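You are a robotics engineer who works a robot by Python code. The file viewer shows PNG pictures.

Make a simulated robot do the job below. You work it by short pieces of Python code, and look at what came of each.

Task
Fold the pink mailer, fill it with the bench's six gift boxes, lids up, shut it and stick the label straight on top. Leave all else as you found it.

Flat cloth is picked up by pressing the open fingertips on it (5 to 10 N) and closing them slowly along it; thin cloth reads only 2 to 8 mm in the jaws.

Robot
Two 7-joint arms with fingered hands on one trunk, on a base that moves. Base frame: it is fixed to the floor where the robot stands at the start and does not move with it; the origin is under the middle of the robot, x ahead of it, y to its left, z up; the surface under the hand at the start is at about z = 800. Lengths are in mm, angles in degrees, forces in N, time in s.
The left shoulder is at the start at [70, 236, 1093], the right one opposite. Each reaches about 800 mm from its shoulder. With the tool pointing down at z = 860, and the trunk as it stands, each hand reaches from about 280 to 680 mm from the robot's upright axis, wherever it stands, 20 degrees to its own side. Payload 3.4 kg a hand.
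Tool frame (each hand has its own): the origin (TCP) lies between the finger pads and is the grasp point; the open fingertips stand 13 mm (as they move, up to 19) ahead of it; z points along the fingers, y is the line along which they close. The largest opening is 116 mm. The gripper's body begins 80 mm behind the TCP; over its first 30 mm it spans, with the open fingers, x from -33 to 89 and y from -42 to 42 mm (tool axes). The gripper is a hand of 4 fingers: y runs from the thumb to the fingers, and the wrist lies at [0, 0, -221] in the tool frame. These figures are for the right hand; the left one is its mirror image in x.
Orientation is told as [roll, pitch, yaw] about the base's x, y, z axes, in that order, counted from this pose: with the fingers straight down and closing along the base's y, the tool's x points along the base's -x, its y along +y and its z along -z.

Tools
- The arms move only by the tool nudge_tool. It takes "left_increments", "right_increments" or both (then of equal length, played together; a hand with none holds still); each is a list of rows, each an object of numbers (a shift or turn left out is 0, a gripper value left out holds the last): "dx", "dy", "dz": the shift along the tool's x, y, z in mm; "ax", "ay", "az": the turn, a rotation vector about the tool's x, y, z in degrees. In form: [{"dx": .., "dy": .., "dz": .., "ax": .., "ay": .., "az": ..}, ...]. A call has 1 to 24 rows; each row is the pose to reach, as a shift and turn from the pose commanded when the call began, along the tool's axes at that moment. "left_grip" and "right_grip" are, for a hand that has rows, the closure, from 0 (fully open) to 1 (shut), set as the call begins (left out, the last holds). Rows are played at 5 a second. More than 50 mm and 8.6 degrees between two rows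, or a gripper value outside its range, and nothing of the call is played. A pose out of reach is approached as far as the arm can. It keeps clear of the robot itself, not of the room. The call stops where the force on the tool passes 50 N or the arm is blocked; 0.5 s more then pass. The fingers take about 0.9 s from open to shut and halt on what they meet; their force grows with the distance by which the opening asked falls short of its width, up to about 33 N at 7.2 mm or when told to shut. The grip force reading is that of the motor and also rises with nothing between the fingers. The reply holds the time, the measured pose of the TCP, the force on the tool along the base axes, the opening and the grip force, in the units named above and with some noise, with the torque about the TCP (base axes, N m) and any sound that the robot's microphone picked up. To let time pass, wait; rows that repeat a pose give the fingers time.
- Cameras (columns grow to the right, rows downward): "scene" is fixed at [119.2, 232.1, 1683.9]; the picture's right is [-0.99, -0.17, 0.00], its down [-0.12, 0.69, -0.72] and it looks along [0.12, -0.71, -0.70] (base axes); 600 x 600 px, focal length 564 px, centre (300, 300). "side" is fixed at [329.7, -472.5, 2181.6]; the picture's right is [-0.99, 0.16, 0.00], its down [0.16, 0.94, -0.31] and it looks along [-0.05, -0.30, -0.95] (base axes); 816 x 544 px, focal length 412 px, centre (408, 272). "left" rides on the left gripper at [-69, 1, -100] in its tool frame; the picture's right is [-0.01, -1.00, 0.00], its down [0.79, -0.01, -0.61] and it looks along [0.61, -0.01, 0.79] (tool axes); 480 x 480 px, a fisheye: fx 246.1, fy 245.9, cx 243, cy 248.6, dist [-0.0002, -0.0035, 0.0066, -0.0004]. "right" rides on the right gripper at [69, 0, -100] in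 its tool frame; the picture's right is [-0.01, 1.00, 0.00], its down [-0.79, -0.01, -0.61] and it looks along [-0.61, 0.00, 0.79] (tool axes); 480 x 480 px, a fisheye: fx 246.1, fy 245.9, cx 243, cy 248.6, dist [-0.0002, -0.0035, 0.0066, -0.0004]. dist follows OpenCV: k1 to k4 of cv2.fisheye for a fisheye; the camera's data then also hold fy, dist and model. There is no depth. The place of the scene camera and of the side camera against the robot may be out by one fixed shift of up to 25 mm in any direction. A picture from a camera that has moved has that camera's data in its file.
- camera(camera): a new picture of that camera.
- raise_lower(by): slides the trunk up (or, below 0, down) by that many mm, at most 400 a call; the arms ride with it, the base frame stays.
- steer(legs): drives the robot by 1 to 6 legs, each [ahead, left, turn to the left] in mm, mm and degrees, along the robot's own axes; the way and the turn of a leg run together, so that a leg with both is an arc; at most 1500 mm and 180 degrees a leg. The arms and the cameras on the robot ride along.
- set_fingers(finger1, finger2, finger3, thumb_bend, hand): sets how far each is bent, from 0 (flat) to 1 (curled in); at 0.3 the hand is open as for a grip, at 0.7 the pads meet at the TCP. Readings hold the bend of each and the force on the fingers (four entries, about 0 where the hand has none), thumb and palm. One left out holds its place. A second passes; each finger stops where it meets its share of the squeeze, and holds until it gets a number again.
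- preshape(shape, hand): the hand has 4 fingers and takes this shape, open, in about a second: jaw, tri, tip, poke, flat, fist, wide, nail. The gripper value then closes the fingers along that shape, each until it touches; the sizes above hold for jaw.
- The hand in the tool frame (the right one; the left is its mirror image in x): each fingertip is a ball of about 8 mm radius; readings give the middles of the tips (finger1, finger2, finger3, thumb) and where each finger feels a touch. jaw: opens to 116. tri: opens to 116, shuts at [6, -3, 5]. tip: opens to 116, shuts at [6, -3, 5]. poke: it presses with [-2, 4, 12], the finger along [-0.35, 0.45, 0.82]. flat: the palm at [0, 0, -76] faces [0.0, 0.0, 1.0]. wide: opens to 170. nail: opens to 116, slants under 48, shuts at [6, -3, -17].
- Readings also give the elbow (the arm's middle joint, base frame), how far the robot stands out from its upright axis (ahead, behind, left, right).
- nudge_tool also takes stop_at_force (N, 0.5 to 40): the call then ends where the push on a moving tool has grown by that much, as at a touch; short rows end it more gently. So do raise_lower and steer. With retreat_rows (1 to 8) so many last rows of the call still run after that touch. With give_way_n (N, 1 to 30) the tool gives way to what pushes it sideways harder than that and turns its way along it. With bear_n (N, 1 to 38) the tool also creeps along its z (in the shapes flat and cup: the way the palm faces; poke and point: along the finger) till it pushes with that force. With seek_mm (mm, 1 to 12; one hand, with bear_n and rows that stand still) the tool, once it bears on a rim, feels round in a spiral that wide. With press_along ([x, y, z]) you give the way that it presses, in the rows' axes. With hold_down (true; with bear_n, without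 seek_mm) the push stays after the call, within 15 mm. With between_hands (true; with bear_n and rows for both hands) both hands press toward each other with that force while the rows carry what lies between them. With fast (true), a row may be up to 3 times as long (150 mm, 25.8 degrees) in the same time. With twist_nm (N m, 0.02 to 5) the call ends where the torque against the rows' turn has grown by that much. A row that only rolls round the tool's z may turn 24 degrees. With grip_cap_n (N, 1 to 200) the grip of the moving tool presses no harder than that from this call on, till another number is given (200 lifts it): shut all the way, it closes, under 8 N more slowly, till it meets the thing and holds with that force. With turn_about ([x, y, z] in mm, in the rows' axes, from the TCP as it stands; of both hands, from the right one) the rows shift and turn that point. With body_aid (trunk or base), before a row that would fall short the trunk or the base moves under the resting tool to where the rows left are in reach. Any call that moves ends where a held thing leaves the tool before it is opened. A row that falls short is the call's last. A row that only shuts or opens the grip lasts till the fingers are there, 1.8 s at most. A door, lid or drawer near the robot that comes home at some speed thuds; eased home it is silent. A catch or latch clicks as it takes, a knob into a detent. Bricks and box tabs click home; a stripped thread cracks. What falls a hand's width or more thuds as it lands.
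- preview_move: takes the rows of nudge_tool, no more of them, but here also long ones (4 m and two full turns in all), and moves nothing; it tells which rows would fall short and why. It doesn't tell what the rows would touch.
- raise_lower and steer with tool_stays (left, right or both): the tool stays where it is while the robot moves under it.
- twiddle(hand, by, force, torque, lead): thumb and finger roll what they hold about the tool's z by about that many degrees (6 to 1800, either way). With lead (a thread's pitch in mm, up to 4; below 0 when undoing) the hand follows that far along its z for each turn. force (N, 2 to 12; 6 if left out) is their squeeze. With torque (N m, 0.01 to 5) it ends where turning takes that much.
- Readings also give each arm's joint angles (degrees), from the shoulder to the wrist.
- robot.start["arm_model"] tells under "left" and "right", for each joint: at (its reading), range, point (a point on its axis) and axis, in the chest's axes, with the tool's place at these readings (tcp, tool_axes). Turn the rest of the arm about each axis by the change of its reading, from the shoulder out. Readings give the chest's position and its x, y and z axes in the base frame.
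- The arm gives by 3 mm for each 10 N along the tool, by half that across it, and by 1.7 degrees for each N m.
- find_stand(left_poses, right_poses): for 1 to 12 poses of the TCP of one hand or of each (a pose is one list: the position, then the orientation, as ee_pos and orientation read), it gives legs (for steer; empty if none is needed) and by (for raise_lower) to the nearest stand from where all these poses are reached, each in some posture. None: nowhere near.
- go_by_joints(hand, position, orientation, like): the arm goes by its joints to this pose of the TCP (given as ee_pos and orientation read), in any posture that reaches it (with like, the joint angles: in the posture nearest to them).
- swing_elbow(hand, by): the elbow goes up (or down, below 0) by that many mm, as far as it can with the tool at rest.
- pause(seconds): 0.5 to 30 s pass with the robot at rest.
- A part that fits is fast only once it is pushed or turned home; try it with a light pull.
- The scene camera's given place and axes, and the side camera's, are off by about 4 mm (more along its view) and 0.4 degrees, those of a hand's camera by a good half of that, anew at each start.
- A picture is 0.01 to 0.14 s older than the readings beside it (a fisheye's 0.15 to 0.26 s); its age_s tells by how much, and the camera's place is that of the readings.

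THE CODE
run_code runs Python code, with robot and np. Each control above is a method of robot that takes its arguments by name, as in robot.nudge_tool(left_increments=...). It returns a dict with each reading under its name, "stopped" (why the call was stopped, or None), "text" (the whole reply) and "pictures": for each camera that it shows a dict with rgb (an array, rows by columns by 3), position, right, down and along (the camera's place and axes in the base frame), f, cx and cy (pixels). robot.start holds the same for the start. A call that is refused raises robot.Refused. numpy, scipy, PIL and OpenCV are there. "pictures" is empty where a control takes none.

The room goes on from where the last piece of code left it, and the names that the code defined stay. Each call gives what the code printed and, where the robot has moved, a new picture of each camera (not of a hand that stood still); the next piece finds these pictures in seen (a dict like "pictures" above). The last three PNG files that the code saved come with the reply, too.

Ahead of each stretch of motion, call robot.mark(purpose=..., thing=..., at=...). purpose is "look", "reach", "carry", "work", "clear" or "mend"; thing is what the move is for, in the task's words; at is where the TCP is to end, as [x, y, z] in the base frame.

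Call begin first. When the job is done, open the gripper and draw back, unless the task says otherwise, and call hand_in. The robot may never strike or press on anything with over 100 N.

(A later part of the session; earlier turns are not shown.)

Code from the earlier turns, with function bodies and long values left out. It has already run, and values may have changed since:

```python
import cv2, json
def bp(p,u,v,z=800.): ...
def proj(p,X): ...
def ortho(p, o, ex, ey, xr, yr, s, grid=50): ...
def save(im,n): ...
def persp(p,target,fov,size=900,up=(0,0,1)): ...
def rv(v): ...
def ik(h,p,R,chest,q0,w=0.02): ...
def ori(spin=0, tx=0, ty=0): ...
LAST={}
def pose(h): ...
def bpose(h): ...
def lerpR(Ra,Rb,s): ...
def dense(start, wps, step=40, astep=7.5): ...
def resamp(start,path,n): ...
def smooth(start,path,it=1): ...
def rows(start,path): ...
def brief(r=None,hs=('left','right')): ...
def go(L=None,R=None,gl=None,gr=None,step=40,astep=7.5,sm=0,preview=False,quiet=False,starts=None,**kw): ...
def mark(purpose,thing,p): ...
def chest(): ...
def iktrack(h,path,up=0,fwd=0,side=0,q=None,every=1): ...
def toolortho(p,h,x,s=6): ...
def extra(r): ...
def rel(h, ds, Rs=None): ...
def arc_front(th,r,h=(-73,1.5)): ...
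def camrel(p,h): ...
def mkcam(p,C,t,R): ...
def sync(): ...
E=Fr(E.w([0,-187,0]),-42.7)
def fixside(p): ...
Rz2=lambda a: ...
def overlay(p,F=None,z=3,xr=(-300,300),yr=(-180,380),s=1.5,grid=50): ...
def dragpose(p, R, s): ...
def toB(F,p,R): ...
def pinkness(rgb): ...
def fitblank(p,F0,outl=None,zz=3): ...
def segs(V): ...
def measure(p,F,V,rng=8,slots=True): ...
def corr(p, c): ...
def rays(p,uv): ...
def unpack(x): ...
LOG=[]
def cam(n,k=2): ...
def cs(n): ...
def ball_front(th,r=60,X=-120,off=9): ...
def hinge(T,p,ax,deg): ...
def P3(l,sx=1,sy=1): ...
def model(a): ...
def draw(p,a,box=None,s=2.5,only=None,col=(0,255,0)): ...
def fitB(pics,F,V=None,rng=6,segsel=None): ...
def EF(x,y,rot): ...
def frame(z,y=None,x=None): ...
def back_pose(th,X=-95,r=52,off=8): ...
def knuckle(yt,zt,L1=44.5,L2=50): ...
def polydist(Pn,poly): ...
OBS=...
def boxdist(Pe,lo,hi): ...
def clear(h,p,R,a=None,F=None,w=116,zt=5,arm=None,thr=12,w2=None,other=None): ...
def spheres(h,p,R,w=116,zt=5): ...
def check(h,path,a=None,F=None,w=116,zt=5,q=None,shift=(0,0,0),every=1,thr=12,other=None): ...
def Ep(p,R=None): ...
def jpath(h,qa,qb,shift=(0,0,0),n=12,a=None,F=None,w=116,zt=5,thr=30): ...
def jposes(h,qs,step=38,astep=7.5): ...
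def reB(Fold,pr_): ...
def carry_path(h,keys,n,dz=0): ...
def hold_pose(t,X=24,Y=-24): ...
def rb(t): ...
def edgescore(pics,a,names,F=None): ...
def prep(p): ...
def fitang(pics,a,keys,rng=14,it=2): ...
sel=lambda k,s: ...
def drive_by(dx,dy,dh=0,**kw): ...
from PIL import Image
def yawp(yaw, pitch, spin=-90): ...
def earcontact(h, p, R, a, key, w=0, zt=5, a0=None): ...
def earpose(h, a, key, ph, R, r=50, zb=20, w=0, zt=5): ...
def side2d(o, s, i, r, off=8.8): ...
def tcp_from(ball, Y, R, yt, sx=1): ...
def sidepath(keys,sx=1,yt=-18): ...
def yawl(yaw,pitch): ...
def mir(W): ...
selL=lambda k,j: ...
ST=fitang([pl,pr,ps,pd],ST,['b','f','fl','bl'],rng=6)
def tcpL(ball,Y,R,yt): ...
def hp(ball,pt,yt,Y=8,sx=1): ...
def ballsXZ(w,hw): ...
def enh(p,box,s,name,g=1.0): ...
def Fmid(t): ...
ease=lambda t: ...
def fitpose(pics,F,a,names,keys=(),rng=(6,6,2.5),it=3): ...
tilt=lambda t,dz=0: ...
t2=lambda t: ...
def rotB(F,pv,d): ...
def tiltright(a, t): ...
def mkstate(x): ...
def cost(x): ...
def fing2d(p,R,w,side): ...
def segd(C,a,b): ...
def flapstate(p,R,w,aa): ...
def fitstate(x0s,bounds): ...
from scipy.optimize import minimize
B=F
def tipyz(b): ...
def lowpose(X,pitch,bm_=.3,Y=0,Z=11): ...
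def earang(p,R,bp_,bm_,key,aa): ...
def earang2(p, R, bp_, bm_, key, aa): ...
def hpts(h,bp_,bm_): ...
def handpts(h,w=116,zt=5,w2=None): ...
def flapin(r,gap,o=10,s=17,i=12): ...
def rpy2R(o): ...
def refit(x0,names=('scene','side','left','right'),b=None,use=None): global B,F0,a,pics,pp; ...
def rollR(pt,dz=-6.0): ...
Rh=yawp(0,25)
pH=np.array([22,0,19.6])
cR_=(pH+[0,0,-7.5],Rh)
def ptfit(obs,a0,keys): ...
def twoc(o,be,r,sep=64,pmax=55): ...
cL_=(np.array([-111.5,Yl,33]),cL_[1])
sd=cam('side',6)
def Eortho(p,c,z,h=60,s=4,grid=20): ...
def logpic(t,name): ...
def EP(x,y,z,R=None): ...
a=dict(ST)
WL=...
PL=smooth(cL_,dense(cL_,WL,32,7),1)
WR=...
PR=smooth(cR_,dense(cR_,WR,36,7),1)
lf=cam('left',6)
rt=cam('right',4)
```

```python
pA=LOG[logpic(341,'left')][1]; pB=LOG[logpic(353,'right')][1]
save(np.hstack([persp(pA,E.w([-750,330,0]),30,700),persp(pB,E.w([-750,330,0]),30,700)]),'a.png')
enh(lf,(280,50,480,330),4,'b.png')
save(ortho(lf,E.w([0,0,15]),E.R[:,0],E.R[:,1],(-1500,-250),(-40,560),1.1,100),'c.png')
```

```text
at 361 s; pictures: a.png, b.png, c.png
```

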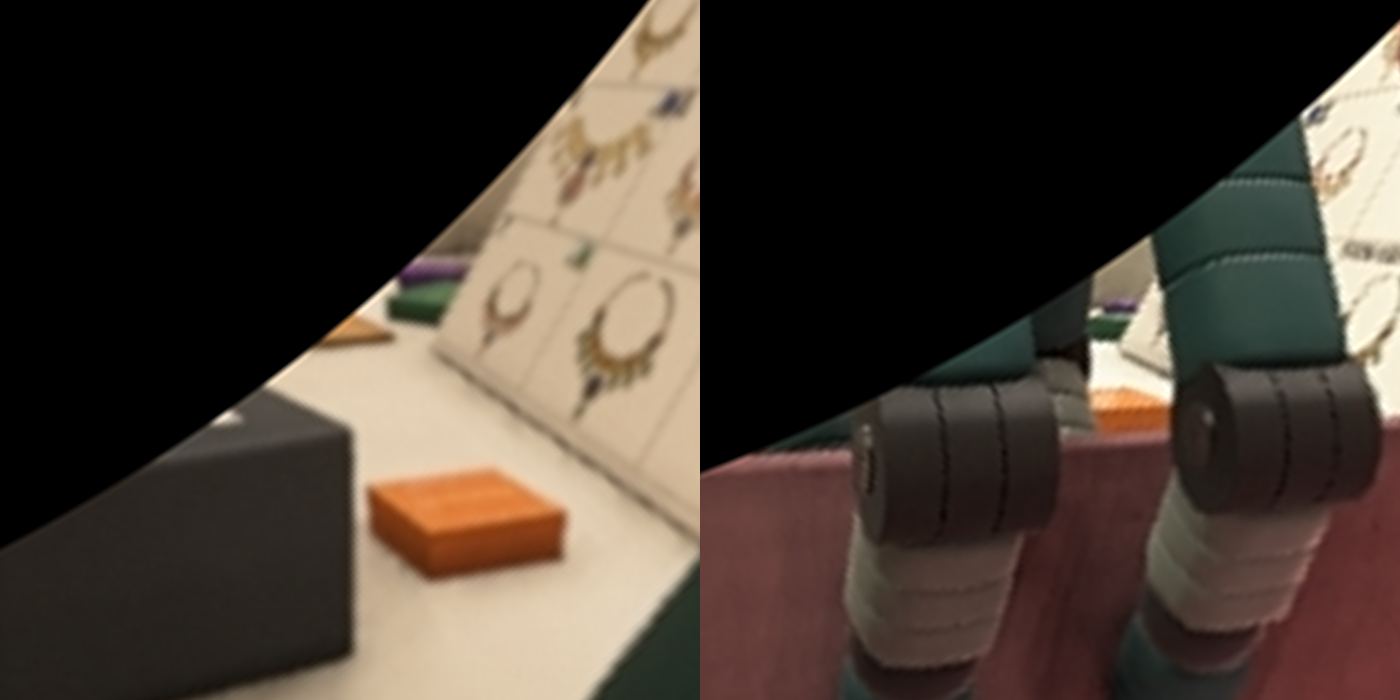

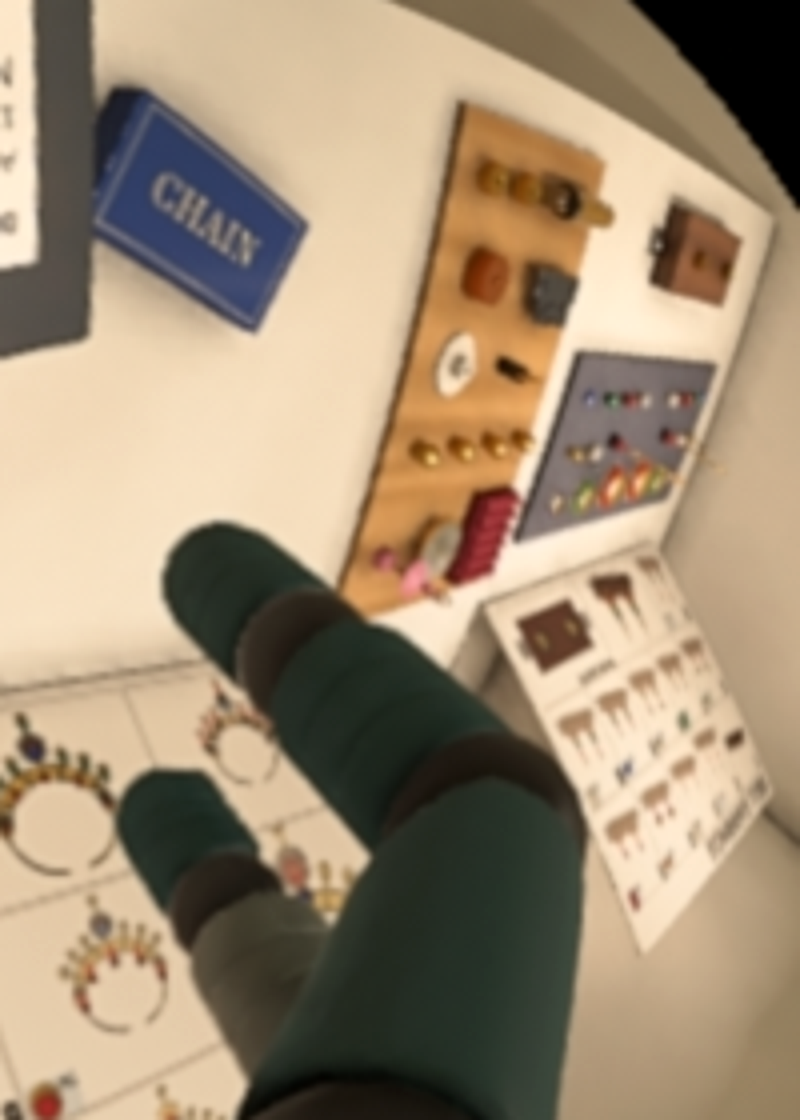

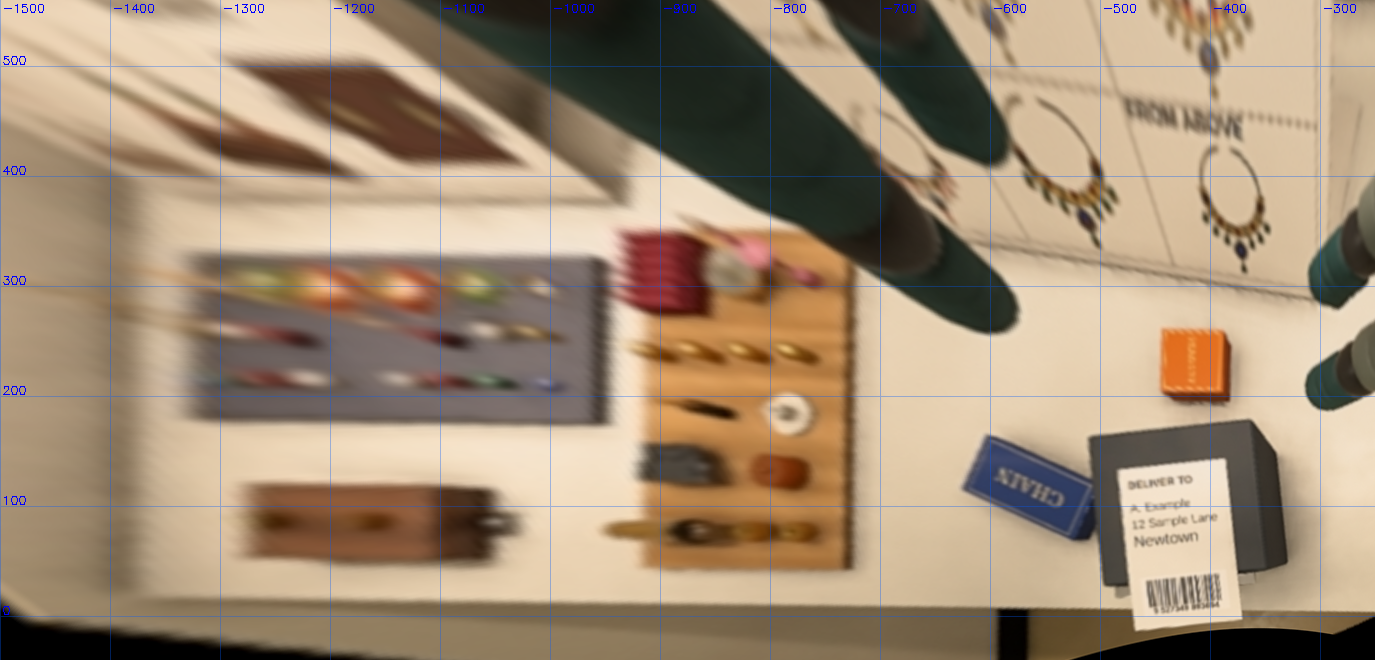

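```python
from scipy.ndimage import map_coordinates, gaussian_filter
def cub(c):  # x,y,rot,L,W,H in E
    x,y,t,L,W,H=c; Rz=rv([0,0,t]); V=np.array([[sx*L/2,sy*W/2,z] for z in (1.4,1.4+H) for sx,sy in((-1,-1),(1,-1),(1,1),(-1,1))])
    return V@Rz.T+[x,y,0],Rz
def cubedges(c,p,F=None):
    F=F or E; V,Rz=cub(c); o=F.l(p['position']); nrm=[Rz@np.array(v,float) for v in((0,-1,0),(1,0,0),(0,1,0),(-1,0,0))]
    vis=[(o-V[i])@nrm[i]>0 for i in range(4)]; ed=[(4+i,4+(i+1)%4) for i in range(4)]+[(i,(i+1)%4) for i in range(4) if vis[i]]+[(i,i+4) for i in range(4) if vis[i] or vis[i-1]]
    return [(F.w(V[i]),F.w(V[j])) for i,j in ed]
def cubdraw(p,cs_,s=6,m=18,F=None):
    uv=np.vstack([proj(p,(F or E).w(cub(c)[0])) for c in cs_]); c0=np.nanmean([np.nanmin(uv,0),np.nanmax(uv,0)],0); h=np.nanmax(np.nanmax(uv,0)-np.nanmin(uv,0))/2+m
    box=tuple(int(v) for v in (*(c0-h),*(c0-h+2*int(h)))); S=600; s=S/(box[2]-box[0])
    im=np.array(Image.fromarray(p['rgb']).crop(box).resize((S,S),Image.BICUBIC)); ov=im.copy()
    for c in cs_:
      for u,v in cubedges(c,p,F):
        q=(proj(p,u+np.linspace(0,1,8)[:,None]*(v-u))+.5-box[:2])*s-.5
        if not np.isnan(q).any(): cv2.polylines(ov,[(q*16).astype(np.int32)],False,(0,255,0),1,cv2.LINE_AA,4)
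    return cv2.addWeighted(ov,.6,im,.4,0)
def cubfit(ps,c0,rng=(5,5,6,6,6,8),F=None):
    G=[[gaussian_filter(p['rgb'][...,k].astype(float),.6) for k in range(3)] for p in ps]
    def sc_(c):
        t=0
        for p,g in zip(ps,G):
            for u,v in cubedges(c,p,F):
                q=proj(p,u+np.linspace(.1,.9,10)[:,None]*(v-u))
                if np.isnan(q).any(): continue
                d=q[-1]-q[0]; ln=np.linalg.norm(d)
                if ln<1: continue
                n=np.array([-d[1],d[0]])/ln*.8
                df=np.array([map_coordinates(k,(q+n).T[::-1],order=1)-map_coordinates(k,(q-n).T[::-1],order=1) for k in g])
                t+=np.sqrt(np.linalg.norm(np.median(df,axis=1)))*np.linalg.norm(v-u)/50
        return -t
    s=minimize(sc_,c0,method='Powell',bounds=[(a_-r_,a_+r_) for a_,r_ in zip(c0,rng)],options=dict(xtol=.05,ftol=1e-4,maxfev=900)); print(s.x.round(1),round(s.fun,1)); return s.x
sd2=cam('side',6); sc2=cam('scene',6)
cOr=cubfit([lf,sd,pA],[-419,230,-1,57,57,18],(3,3,3,3,3,5)); cCh=cubfit([lf],[-560,115,-25,105,52,20],(8,8,5,8,5,8)); cCr=cubfit([sd,rt],[493,73,3,43,43,26],(3,3,3,3,3,8)); cYe=cubfit([sd,lf],[143,478,-20,40,40,22],(3,3,4,3,3,8))
save(np.vstack([np.hstack([cubdraw(lf,[cOr]),cubdraw(pA,[cOr]),cubdraw(sd,[cOr],m=8)]),np.hstack([cubdraw(lf,[cCh]),cubdraw(rt,[cCr]),cubdraw(sd,[cCr],m=8)])]),'a.png')
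save(np.hstack([cubdraw(lf,[cYe],m=8),cubdraw(sd,[cYe],m=8)]),'b.png')
def pbp(p,target,fov,size,u,v,z):
    o=np.array(p['position']); zz=np.array(target,float)-o; zz/=np.linalg.norm(zz); r=np.cross(zz,(0,0,1)); r/=np.linalg.norm(r); d=np.cross(zz,r)
    w=zz*size/2/np.tan(np.radians(fov/2))+(u-size/2)*r+(v-size/2)*d; return E.l(o+w*(800+z-o[2])/w[2]).round()
for uv,z in (((388,319),1.4),((440,326),1.4),((388,297),20),((422,282),20),((402,283),1.4),((402,265),20),((432,349),1.4),((397,340),1.4)): print(uv,pbp(pA,E.w([-750,330,0]),30,700,*uv,z))
```

```text
[-416.   229.1   -2.7   57.3   55.2   19.6] -192.9
[-560.1  117.6  -24.3  102.    56.2   20.8] -77.8
[493.6  72.7   2.7  41.7  43.4  26.9] -70.3
[142.5 477.9 -23.6  43.   43.   20.2] -89.8
(388, 319) [-825.  392.    1.]
(440, 326) [-789.  414.    1.]
(388, 297) [-811.  385.   20.]
(422, 282) [-857.  435.   20.]
(402, 283) [-957.  467.    1.]
(402, 265) [-935.  456.   20.]
(432, 349) [-726.  376.    1.]
(397, 340) [-759.  368.    1.]
at 361 s; pictures: a.png, b.png
```

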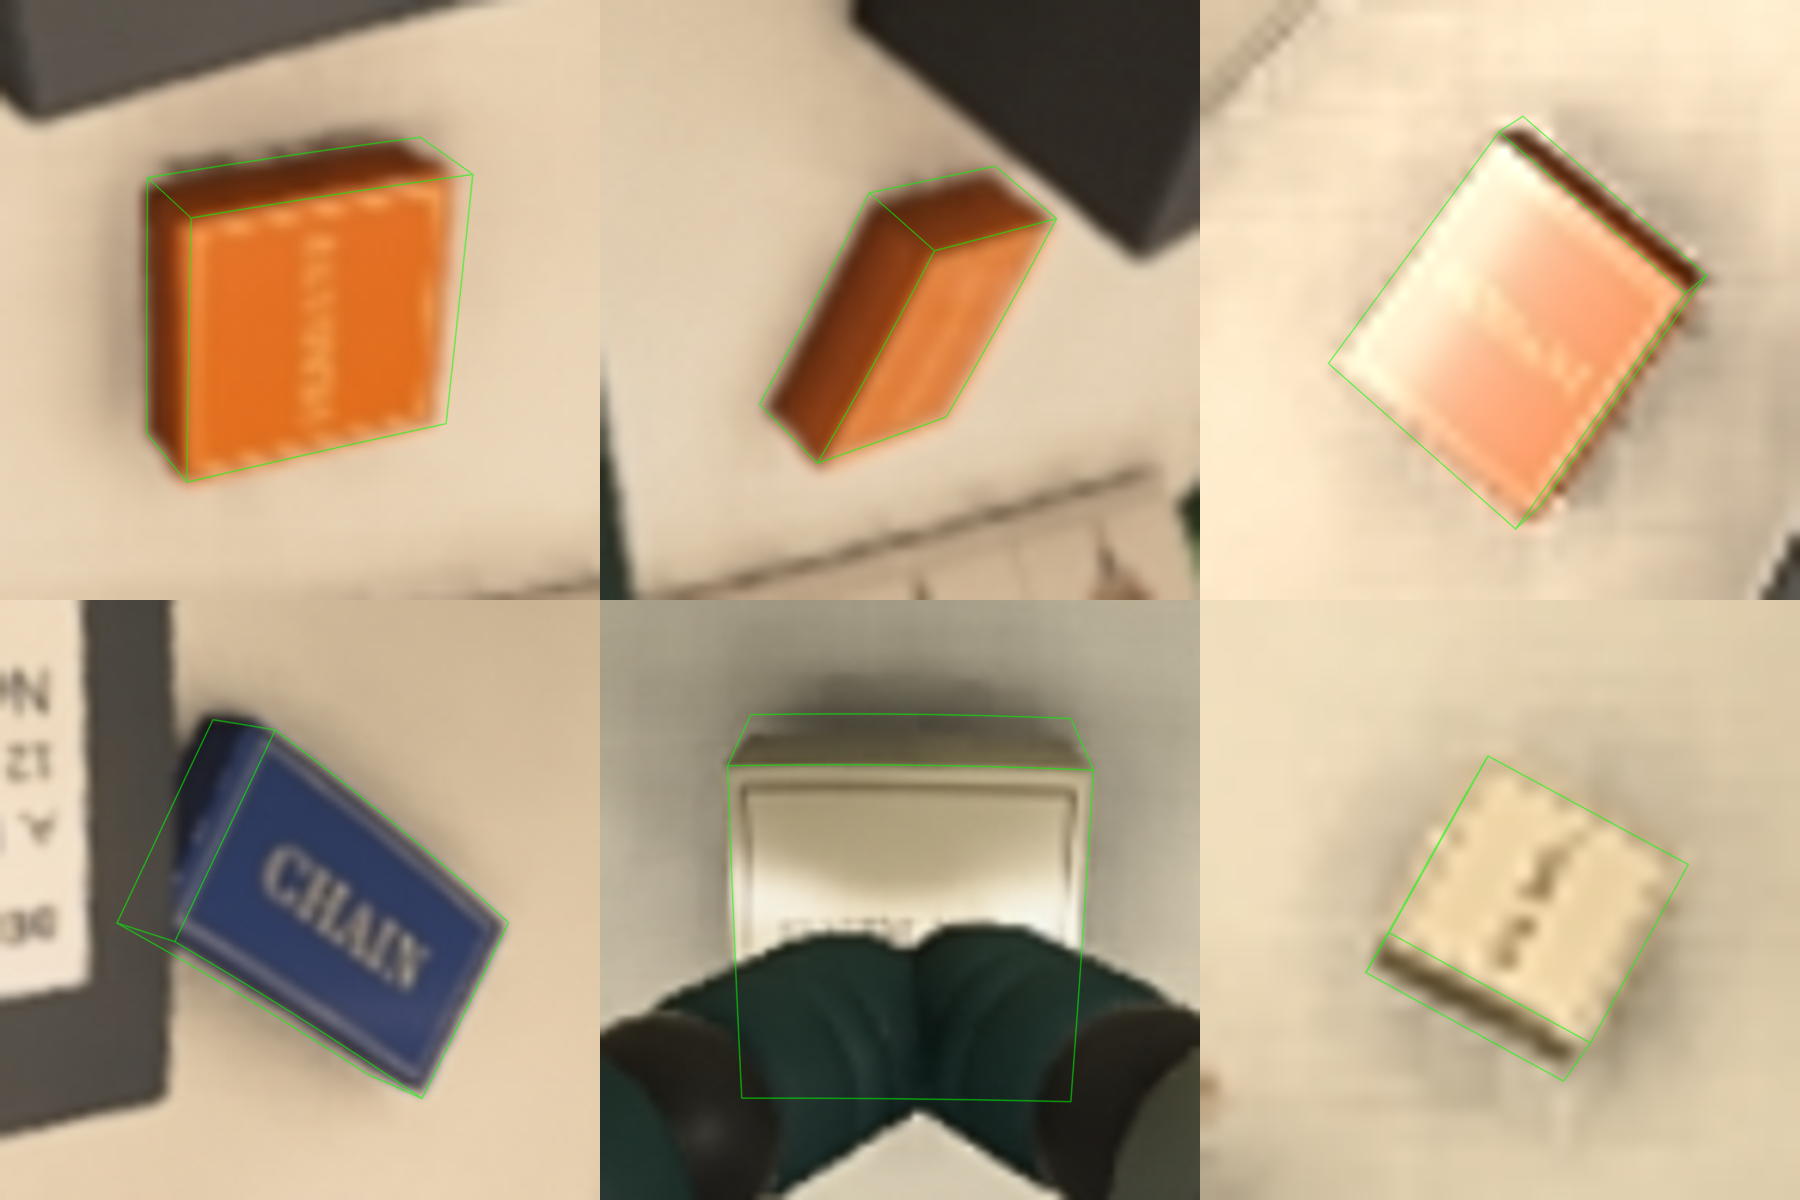

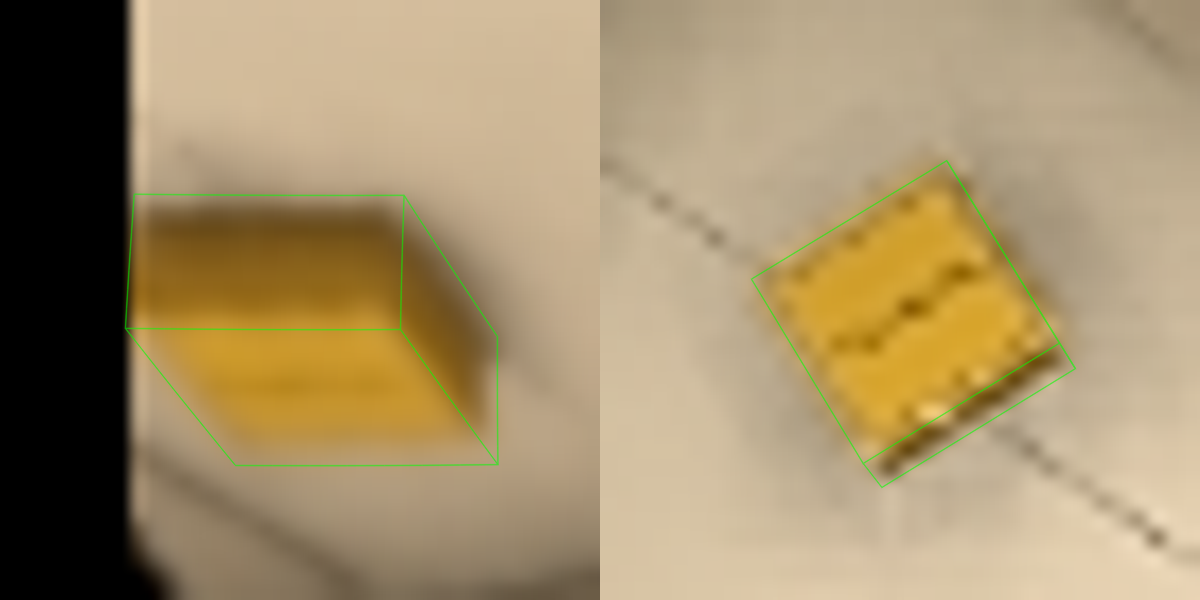

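```python
def vcam(h,p,R,ref):
    p0,R0_=pose(h); Rw=B.R@R; pw=B.w(p); T_=Rw@R0_.T; q_=dict(ref); q_['position']=pw+T_@(np.array(ref['position'])-p0)
    for k in('right','down','along'): q_[k]=T_@np.array(ref[k])
    return q_
for pos,sp,tx,ty in (((-470,70,200),90,10,20),((-500,60,200),90,20,25),((-500,60,200),90,25,30),((-500,60,200),90,10,0),((-520,70,190),70,10,5),((-520,70,190),60,15,10)):
    pz=EP(*pos,ori(sp,tx,ty)); v=vcam('left',*pz,lf)
    q,e,_=ik('left',B.w(pz[0]),B.R@pz[1],chest(),LAST['left_joint angles'])
    print(pos,sp,tx,ty,proj(v,E.w(np.array([[-780,420,10],[-900,490,10],[-560,117,10.]]))).round().tolist(),q.round(),round(e,1))
```

```text
(-470, 70, 200) 90 10 20 [[336.0, 256.0], [361.0, 261.0], [259.0, 146.0]] [ 122.   73. -108.  101. -101.  100.  113.] 0.0
(-500, 60, 200) 90 20 25 [[314.0, 224.0], [341.0, 226.0], [223.0, 129.0]] [ 122.   84. -106.  112. -112.   95.  110.] 0.0
(-500, 60, 200) 90 25 30 [[304.0, 202.0], [331.0, 202.0], [208.0, 116.0]] [ 121.   87. -106.  118. -120.   93.  111.] 0.0
(-500, 60, 200) 90 10 0 [[364.0, 290.0], [391.0, 302.0], [292.0, 160.0]] [ 121.   80. -104.   89.  -87.   97.  100.] 0.0
(-520, 70, 190) 70 10 5 [[399.0, 248.0], [432.0, 250.0], [268.0, 147.0]] [ 120.   78. -106.   87.  -91.   95.   78.] 0.0
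(-520, 70, 190) 60 15 10 [[401.0, 206.0], [434.0, 202.0], [249.0, 137.0]] [ 121.   82. -106.   96.  -98.   92.   71.] 0.0
at 361 s; pictures: none, as the robot has not moved
```

```python
WL=[EP(-430,95,190,ori(72,11,21)),EP(-535,85,165,ori(48,14,14))]
sL=bpose('left'); PL=smooth(sL,dense(sL,WL,34,7),1)
q=check('left',PL,a,w=74,thr=15,every=4)
v=vcam('left',*PL[-1],lf); print(proj(v,E.w(np.array([[-780,420,10],[-900,490,10],[-560,117,10.]]))).round())
gC=EP(493.6,73.2,19,yawp(2.7,0))
WR=[(gC[0]+[0,0,45],gC[1],14),(gC[0]+[0,0,10],gC[1],14),(gC[0],gC[1])]
print(clear('right',*gC,None,w=62,thr=25))
mark('reach','gift boxes',gC[0])
r=go(L=PL,R=WR,step=48,astep=8.4,starts={'left':sL},gr=1-62/116,grip_cap_n=10)
lf2=cam('left',8)
save(persp(lf2,E.w([-850,450,0]),36,900),'lp.png')
```

```text
0 [-395.   39.  198.] [117, 45, -110, 88, -96, 102, 123]  {}
4 [-503.    1.  184.] [121, 70, -111, 99, -101, 95, 91]  {}
7 [-582.   -7.  165.] [121, 79, -112, 93, -101, 88, 59]  {}
[[414. 185.]
 [446. 171.]
 [231. 152.]]
{'fing-bench': 16, 'tip-bench': 5, 'knuck-rack': -11, 'fing-rack': -8, 'tip-rack': 6}
left p [-583.    -9.2  164.1] z [-0.24, 0.24, -0.94] x [0.68, 0.73, 0.02] F [-0.4 -0.7  0.1] w 72.3 gf 0.1 ff [0.0, 0.0, 0.0, 0.1, 0.1, 0.0] q [118, 81, -108, 93, -102, 88, 59]
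right p [444.5  -3.2  20. ] z [0.0, 0.0, -1.0] x [0.06, -1.0, 0.0] F [-0.6  0.6  0.2] w 61.4 gf 0.0 ff [0.0, 0.0, 0.1, 0.1, 0.1, 0.1] q [73, 68, -76, 69, 85, -86, -93]
at 363 s; pictures: scene, right, left, side, lp.png
```

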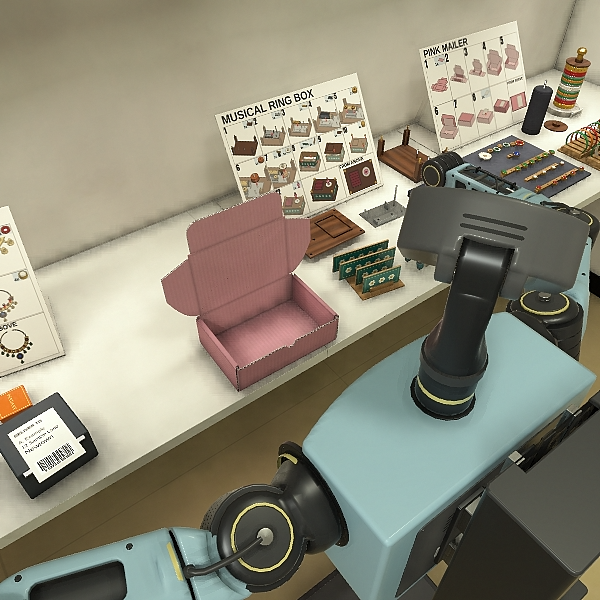

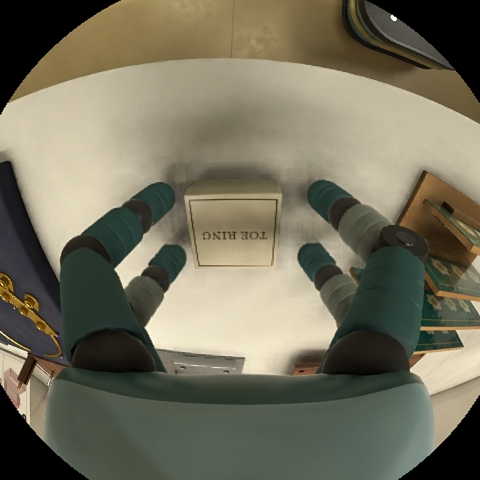

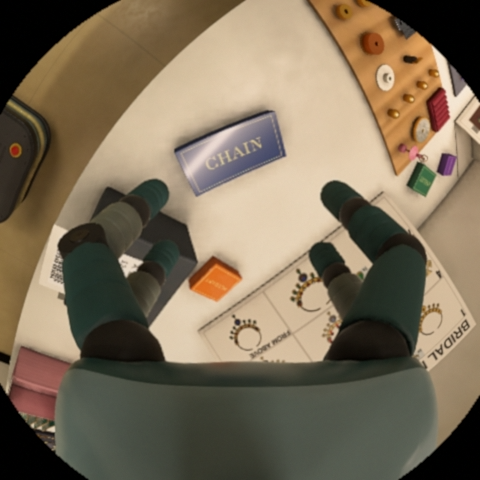

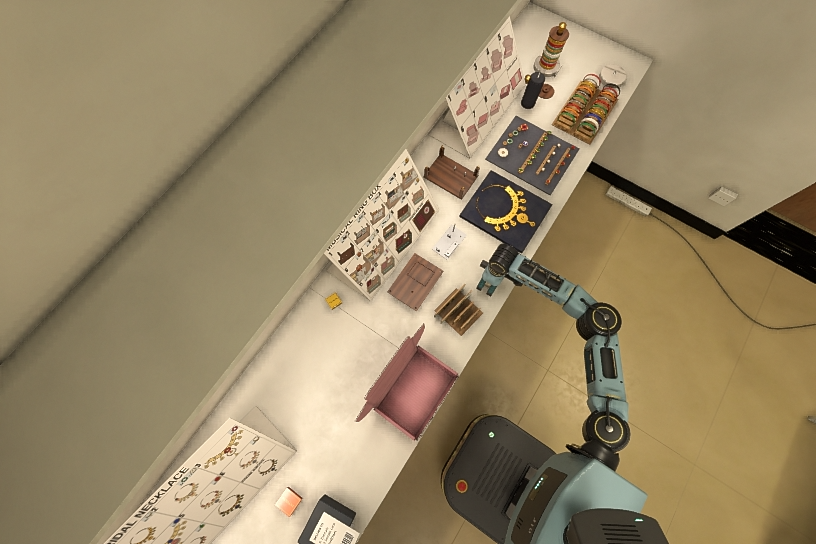

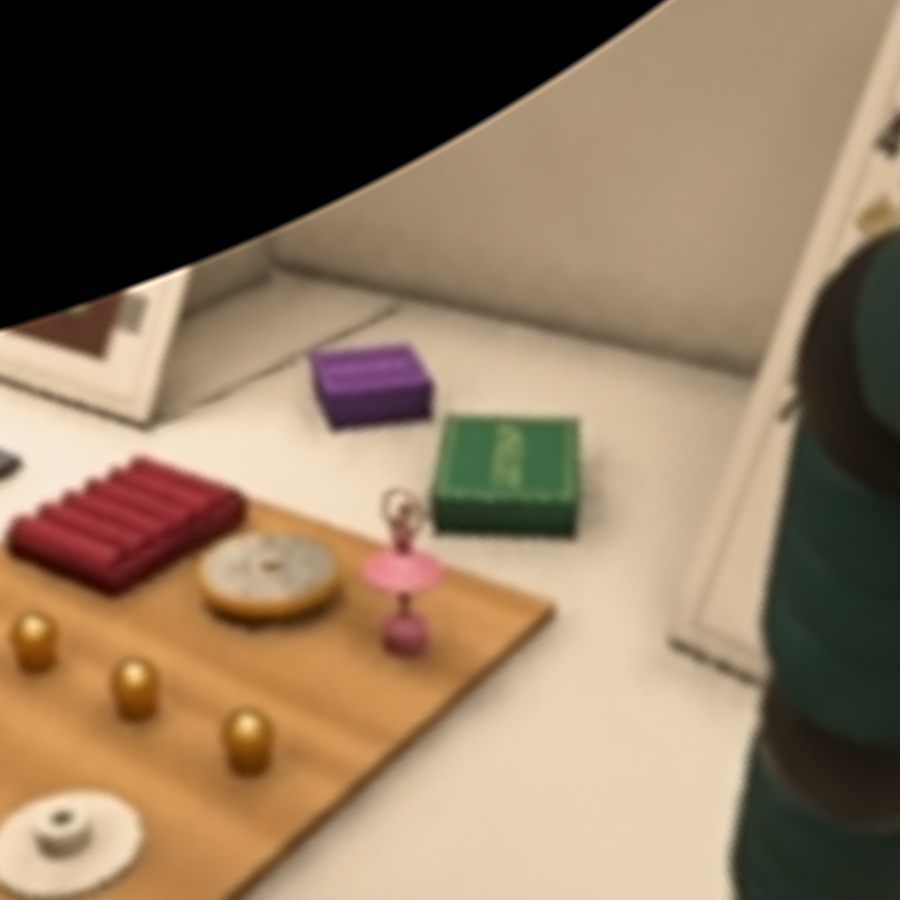

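```python
tg=E.w([-850,450,0])
for uv,z in (((434,530),1.4),((576,535),1.4),((430,492),20),((580,495),20),((444,414),20),((580,418),20),((334,426),1.4),((431,416),1.4),((326,390),20),((433,382),20),((310,350),20),((414,343),20),((672,642),1.4),((150,425),1.4),((555,607),5),((402,655),5)): print(uv,pbp(lf2,tg,36,900,*uv,z))
cCh=cubfit([lf,lf2],[-560,117,-24,104,53,19],(6,6,4,6,5,5))
cOr=cubfit([lf,lf2,pA],[-418,229,-2,56,55,18],(4,4,3,3,3,4))
rt=cam('right',4); sd3=cam('side',4)
cCr=cubfit([rt],[493,73,3,42,42,22],(3,3,3,3,3,6))
save(np.hstack([cubdraw(lf2,[cCh]),cubdraw(lf2,[cOr]),cubdraw(rt,[cCr])]),'a.png')
save(np.hstack([ortho(p_,E.w([0,0,30]),E.R[:,0],E.R[:,1],(260,480),(0,220),3,50) for p_ in (sd,sd3)]),'b.png')
```

```text
(434, 530) [-816.  387.    1.]
(576, 535) [-769.  413.    1.]
(430, 492) [-814.  383.   20.]
(580, 495) [-767.  411.   20.]
(444, 414) [-848.  443.   20.]
(580, 418) [-799.  470.   20.]
(334, 426) [-904.  440.    1.]
(431, 416) [-874.  472.    1.]
(326, 390) [-904.  435.   20.]
(433, 382) [-871.  468.   20.]
(310, 350) [-939.  467.   20.]
(414, 343) [-904.  501.   20.]
(672, 642) [-708.  368.    1.]
(150, 425) [-972.  396.    1.]
(555, 607) [-748.  361.    5.]
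(402, 655) [-775.  309.    5.]
[-560.6  113.8  -24.9  107.    52.4   20.8] -130.0
[-414.7  229.7   -1.3   56.    55.8   19.4] -196.0
[493.7  73.9   2.1  42.2  42.   18.2] -20.5
at 363 s; pictures: a.png, b.png
```

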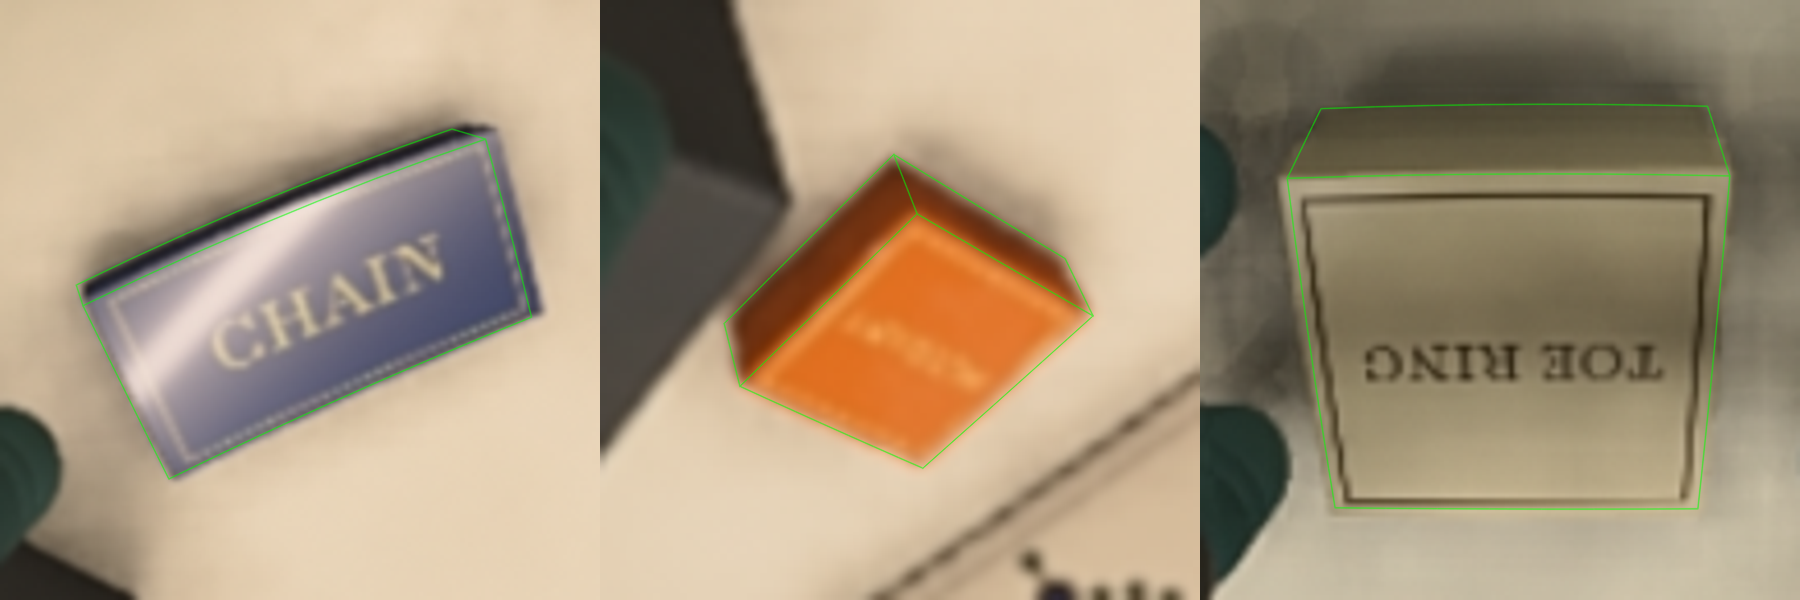

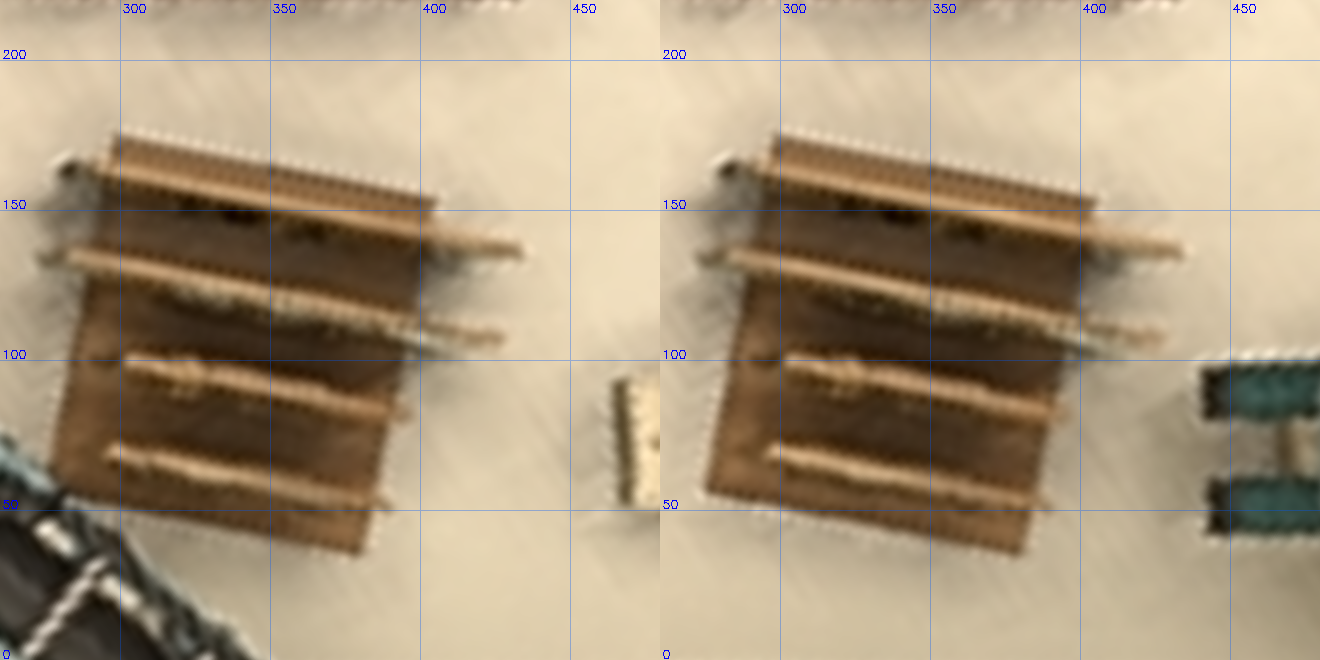

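```python
cGr=cubfit([lf2],[-807,427,30,55,67,18],(4,4,4,4,6,4)); cPu=cubfit([lf2],[-904,468,45,47,47,17],(4,4,4,4,4,4))
save(np.hstack([cubdraw(lf2,[cGr],m=6),cubdraw(lf2,[cPu],m=6)]),'a.png')
enh(sd3,(420,390,680,544),5,'b.png',0.7)
x_,y_,h_=LAST['robot x, y, heading']; RB=rv([0,0,h_])
def rob(P): return (RB.T@(P-np.array([x_,y_,0]))).round()
for z in (1120,1170,1200): print(z,[rob(bp(sc2,u,v,z)).tolist() for u,v in((305,450),(510,316),(385,545),(597,380),(370,378))])
o_=np.array(sd3['position']); print(rob(o_))
for nm_,(u,v) in dict(chestlow=(513,520),paneltop=(545,505),col=(520,490)).items(): print(nm_,[rob(bp(sd3,u,v,z)).tolist() for z in (300,800,900,1000,1150)])
```

```text
[-808.4  427.9   29.8   56.1   73.    16.6] -65.6
[-905.6  467.8   43.3   50.1   51.    17.2] -64.6
1120 [[105.0, 142.0, 1120.0], [105.0, -203.0, 1120.0], [-22.0, 141.0, 1120.0], [-27.0, -202.0, 1120.0], [137.0, 20.0, 1120.0]]
1170 [[81.0, 160.0, 1170.0], [82.0, -153.0, 1170.0], [-34.0, 160.0, 1170.0], [-38.0, -151.0, 1170.0], [111.0, 49.0, 1170.0]]
1200 [[67.0, 172.0, 1200.0], [67.0, -123.0, 1200.0], [-41.0, 171.0, 1200.0], [-45.0, -121.0, 1200.0], [95.0, 67.0, 1200.0]]
[ 494.  -12. 2167.]
chestlow [[-92.0, 103.0, 300.0], [65.0, 72.0, 800.0], [96.0, 66.0, 900.0], [128.0, 60.0, 1000.0], [175.0, 51.0, 1150.0]]
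paneltop [[-172.0, -16.0, 300.0], [6.0, -15.0, 800.0], [42.0, -15.0, 900.0], [77.0, -14.0, 1000.0], [131.0, -14.0, 1150.0]]
col [[-63.0, -7.0, 300.0], [87.0, -8.0, 800.0], [116.0, -8.0, 900.0], [146.0, -9.0, 1000.0], [191.0, -9.0, 1150.0]]
at 363 s; pictures: a.png, b.png
```

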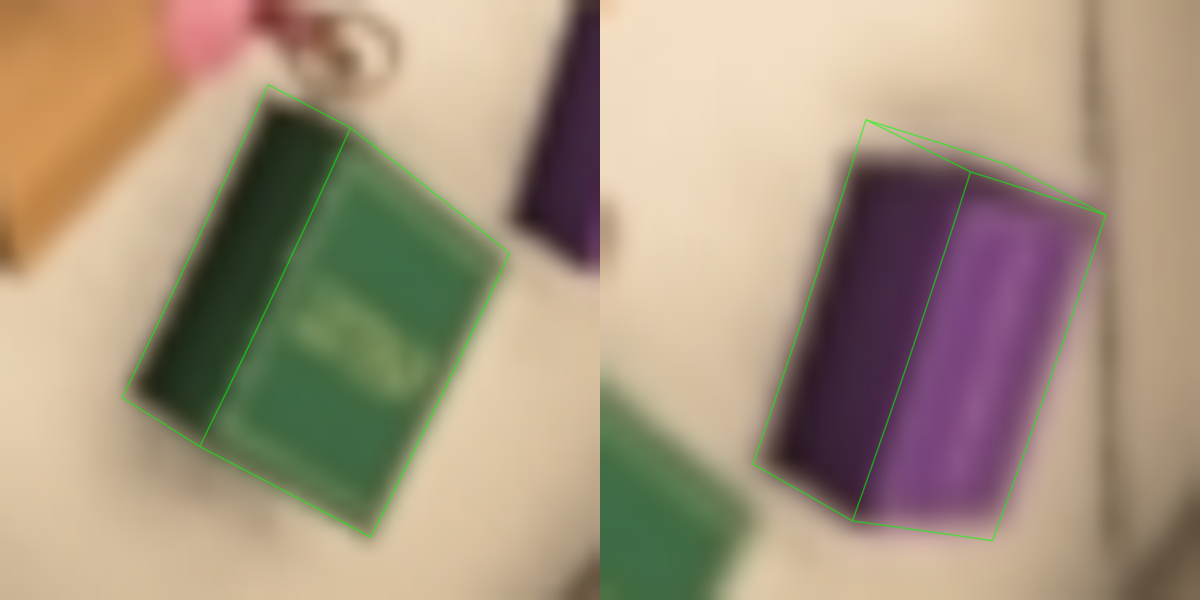

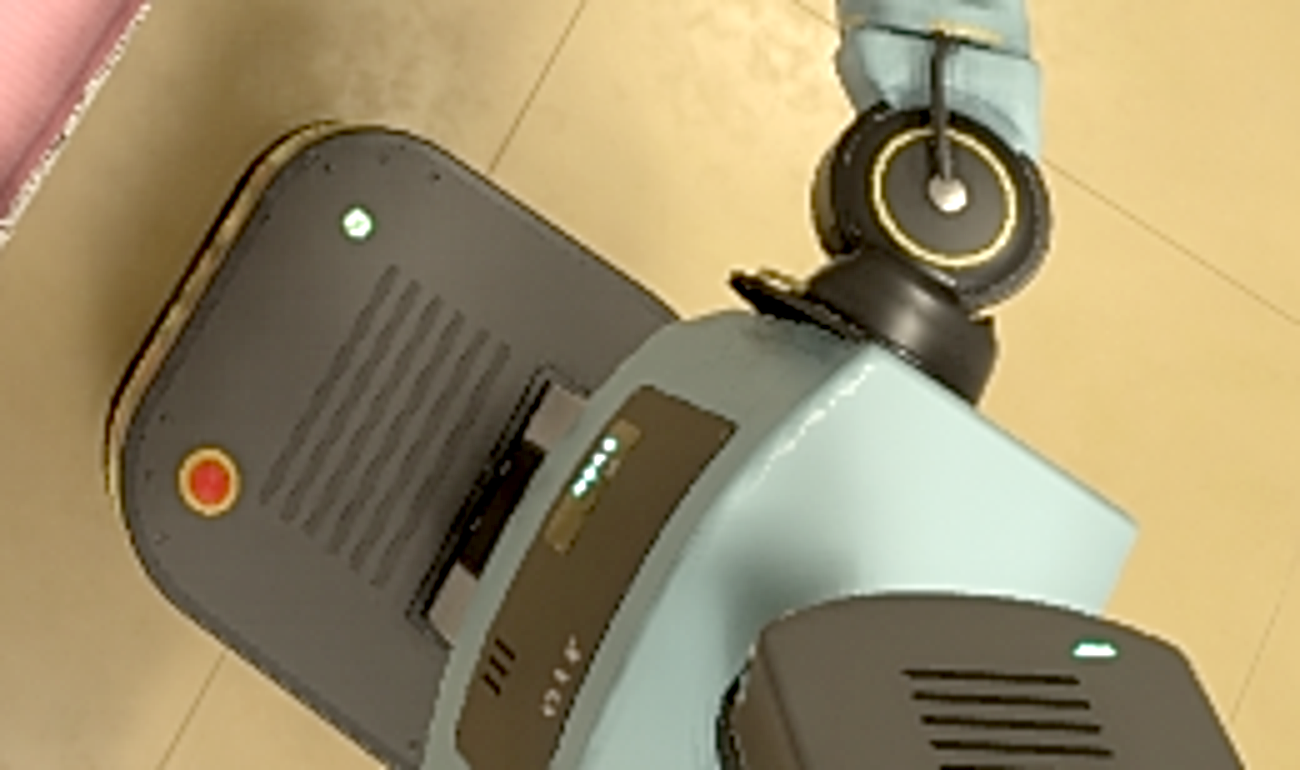

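```python
OBS['printer']=([-475,0,0],[-335,160,112]); OBS['cardL']=([-715,295,0],[-298,560,370])
gCh=EP(cCh[0],cCh[1],19.5,ori(cCh[2]))
sL=bpose('left'); WL=[EP(-556,108,120,ori(5,4,4)),(gCh[0]+[0,0,55],gCh[1]),(gCh[0]+[0,0,10],gCh[1],18),gCh]
PL=smooth(sL,dense(sL,WL,30,7.5),1)
q=check('left',PL,a,w=74,thr=15,every=5)
gC=EP(493.7,74,19,yawp(2.1,0))
r=go(L=PL,step=48,astep=8.4,starts={'left':sL},preview=True)
```

```text
0 [-586.   -5.  157.] [117, 79, -109, 90, -99, 87, 50]  {}
5 [-602.   15.  120.] [109, 67, -110, 66, -86, 87, 4]  {}
10 [-607.   21.   73.] [101, 61, -110, 53, -80, 85, -33]  {}
14 [-608.   21.   20.] [94, 60, -110, 51, -78, 78, -34]  {'tip-bench': 5}
15 rows; every row is in reach
left fingertips at the last pose, as now bent (base frame): [[732.0, -42.0, 816.0], [697.0, -56.0, 815.0], [731.0, -138.0, 815.0], [766.0, -124.0, 816.0]]
at 363 s; pictures: scene, side
```

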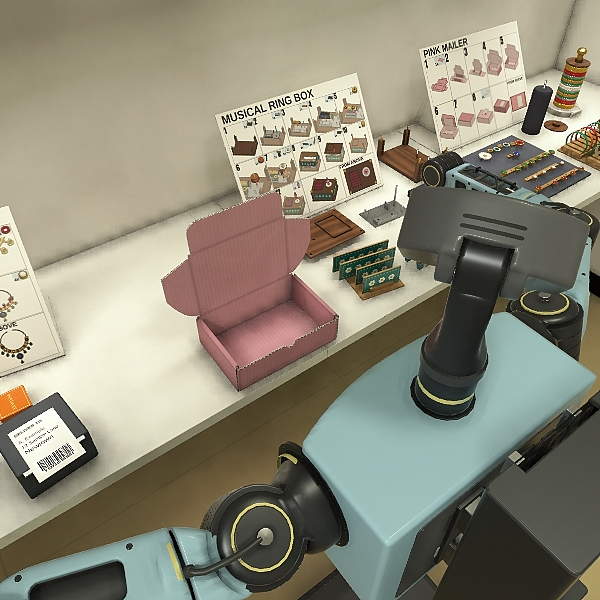

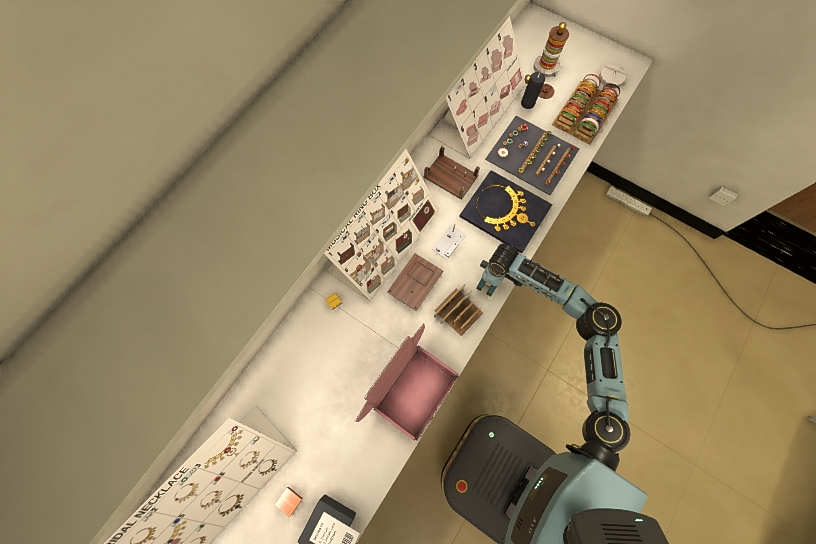

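```python
mark('reach','gift boxes',gCh[0])
r=go(L=PL,step=48,astep=8.4,starts={'left':sL})
lf3=cam('left',3); c_=cubfit([lf3],cCh,(6,6,4,4,3,3)); print(E.l(pose('left')[0]),E.l(pose('right')[0]))
save(cubdraw(lf3,[c_]),'a.png')
```

```text
left p [-606.4   21.5   19.4] z [0.0, -0.0, -1.0] x [0.91, -0.41, 0.0] F [ 0.6 -0.3 -0.1] w 72.3 gf 0.0 ff [0.0, 0.0, 0.0, 0.1, 0.0, 0.0] q [95, 60, -112, 50, -76, 78, -35]
[-559.2  112.3  -25.3  106.    53.4   20.6] -34.1
[-559.5  114.3   19.4] [491.   73.8  20.1]
at 367 s; pictures: scene, left, side, a.png
```

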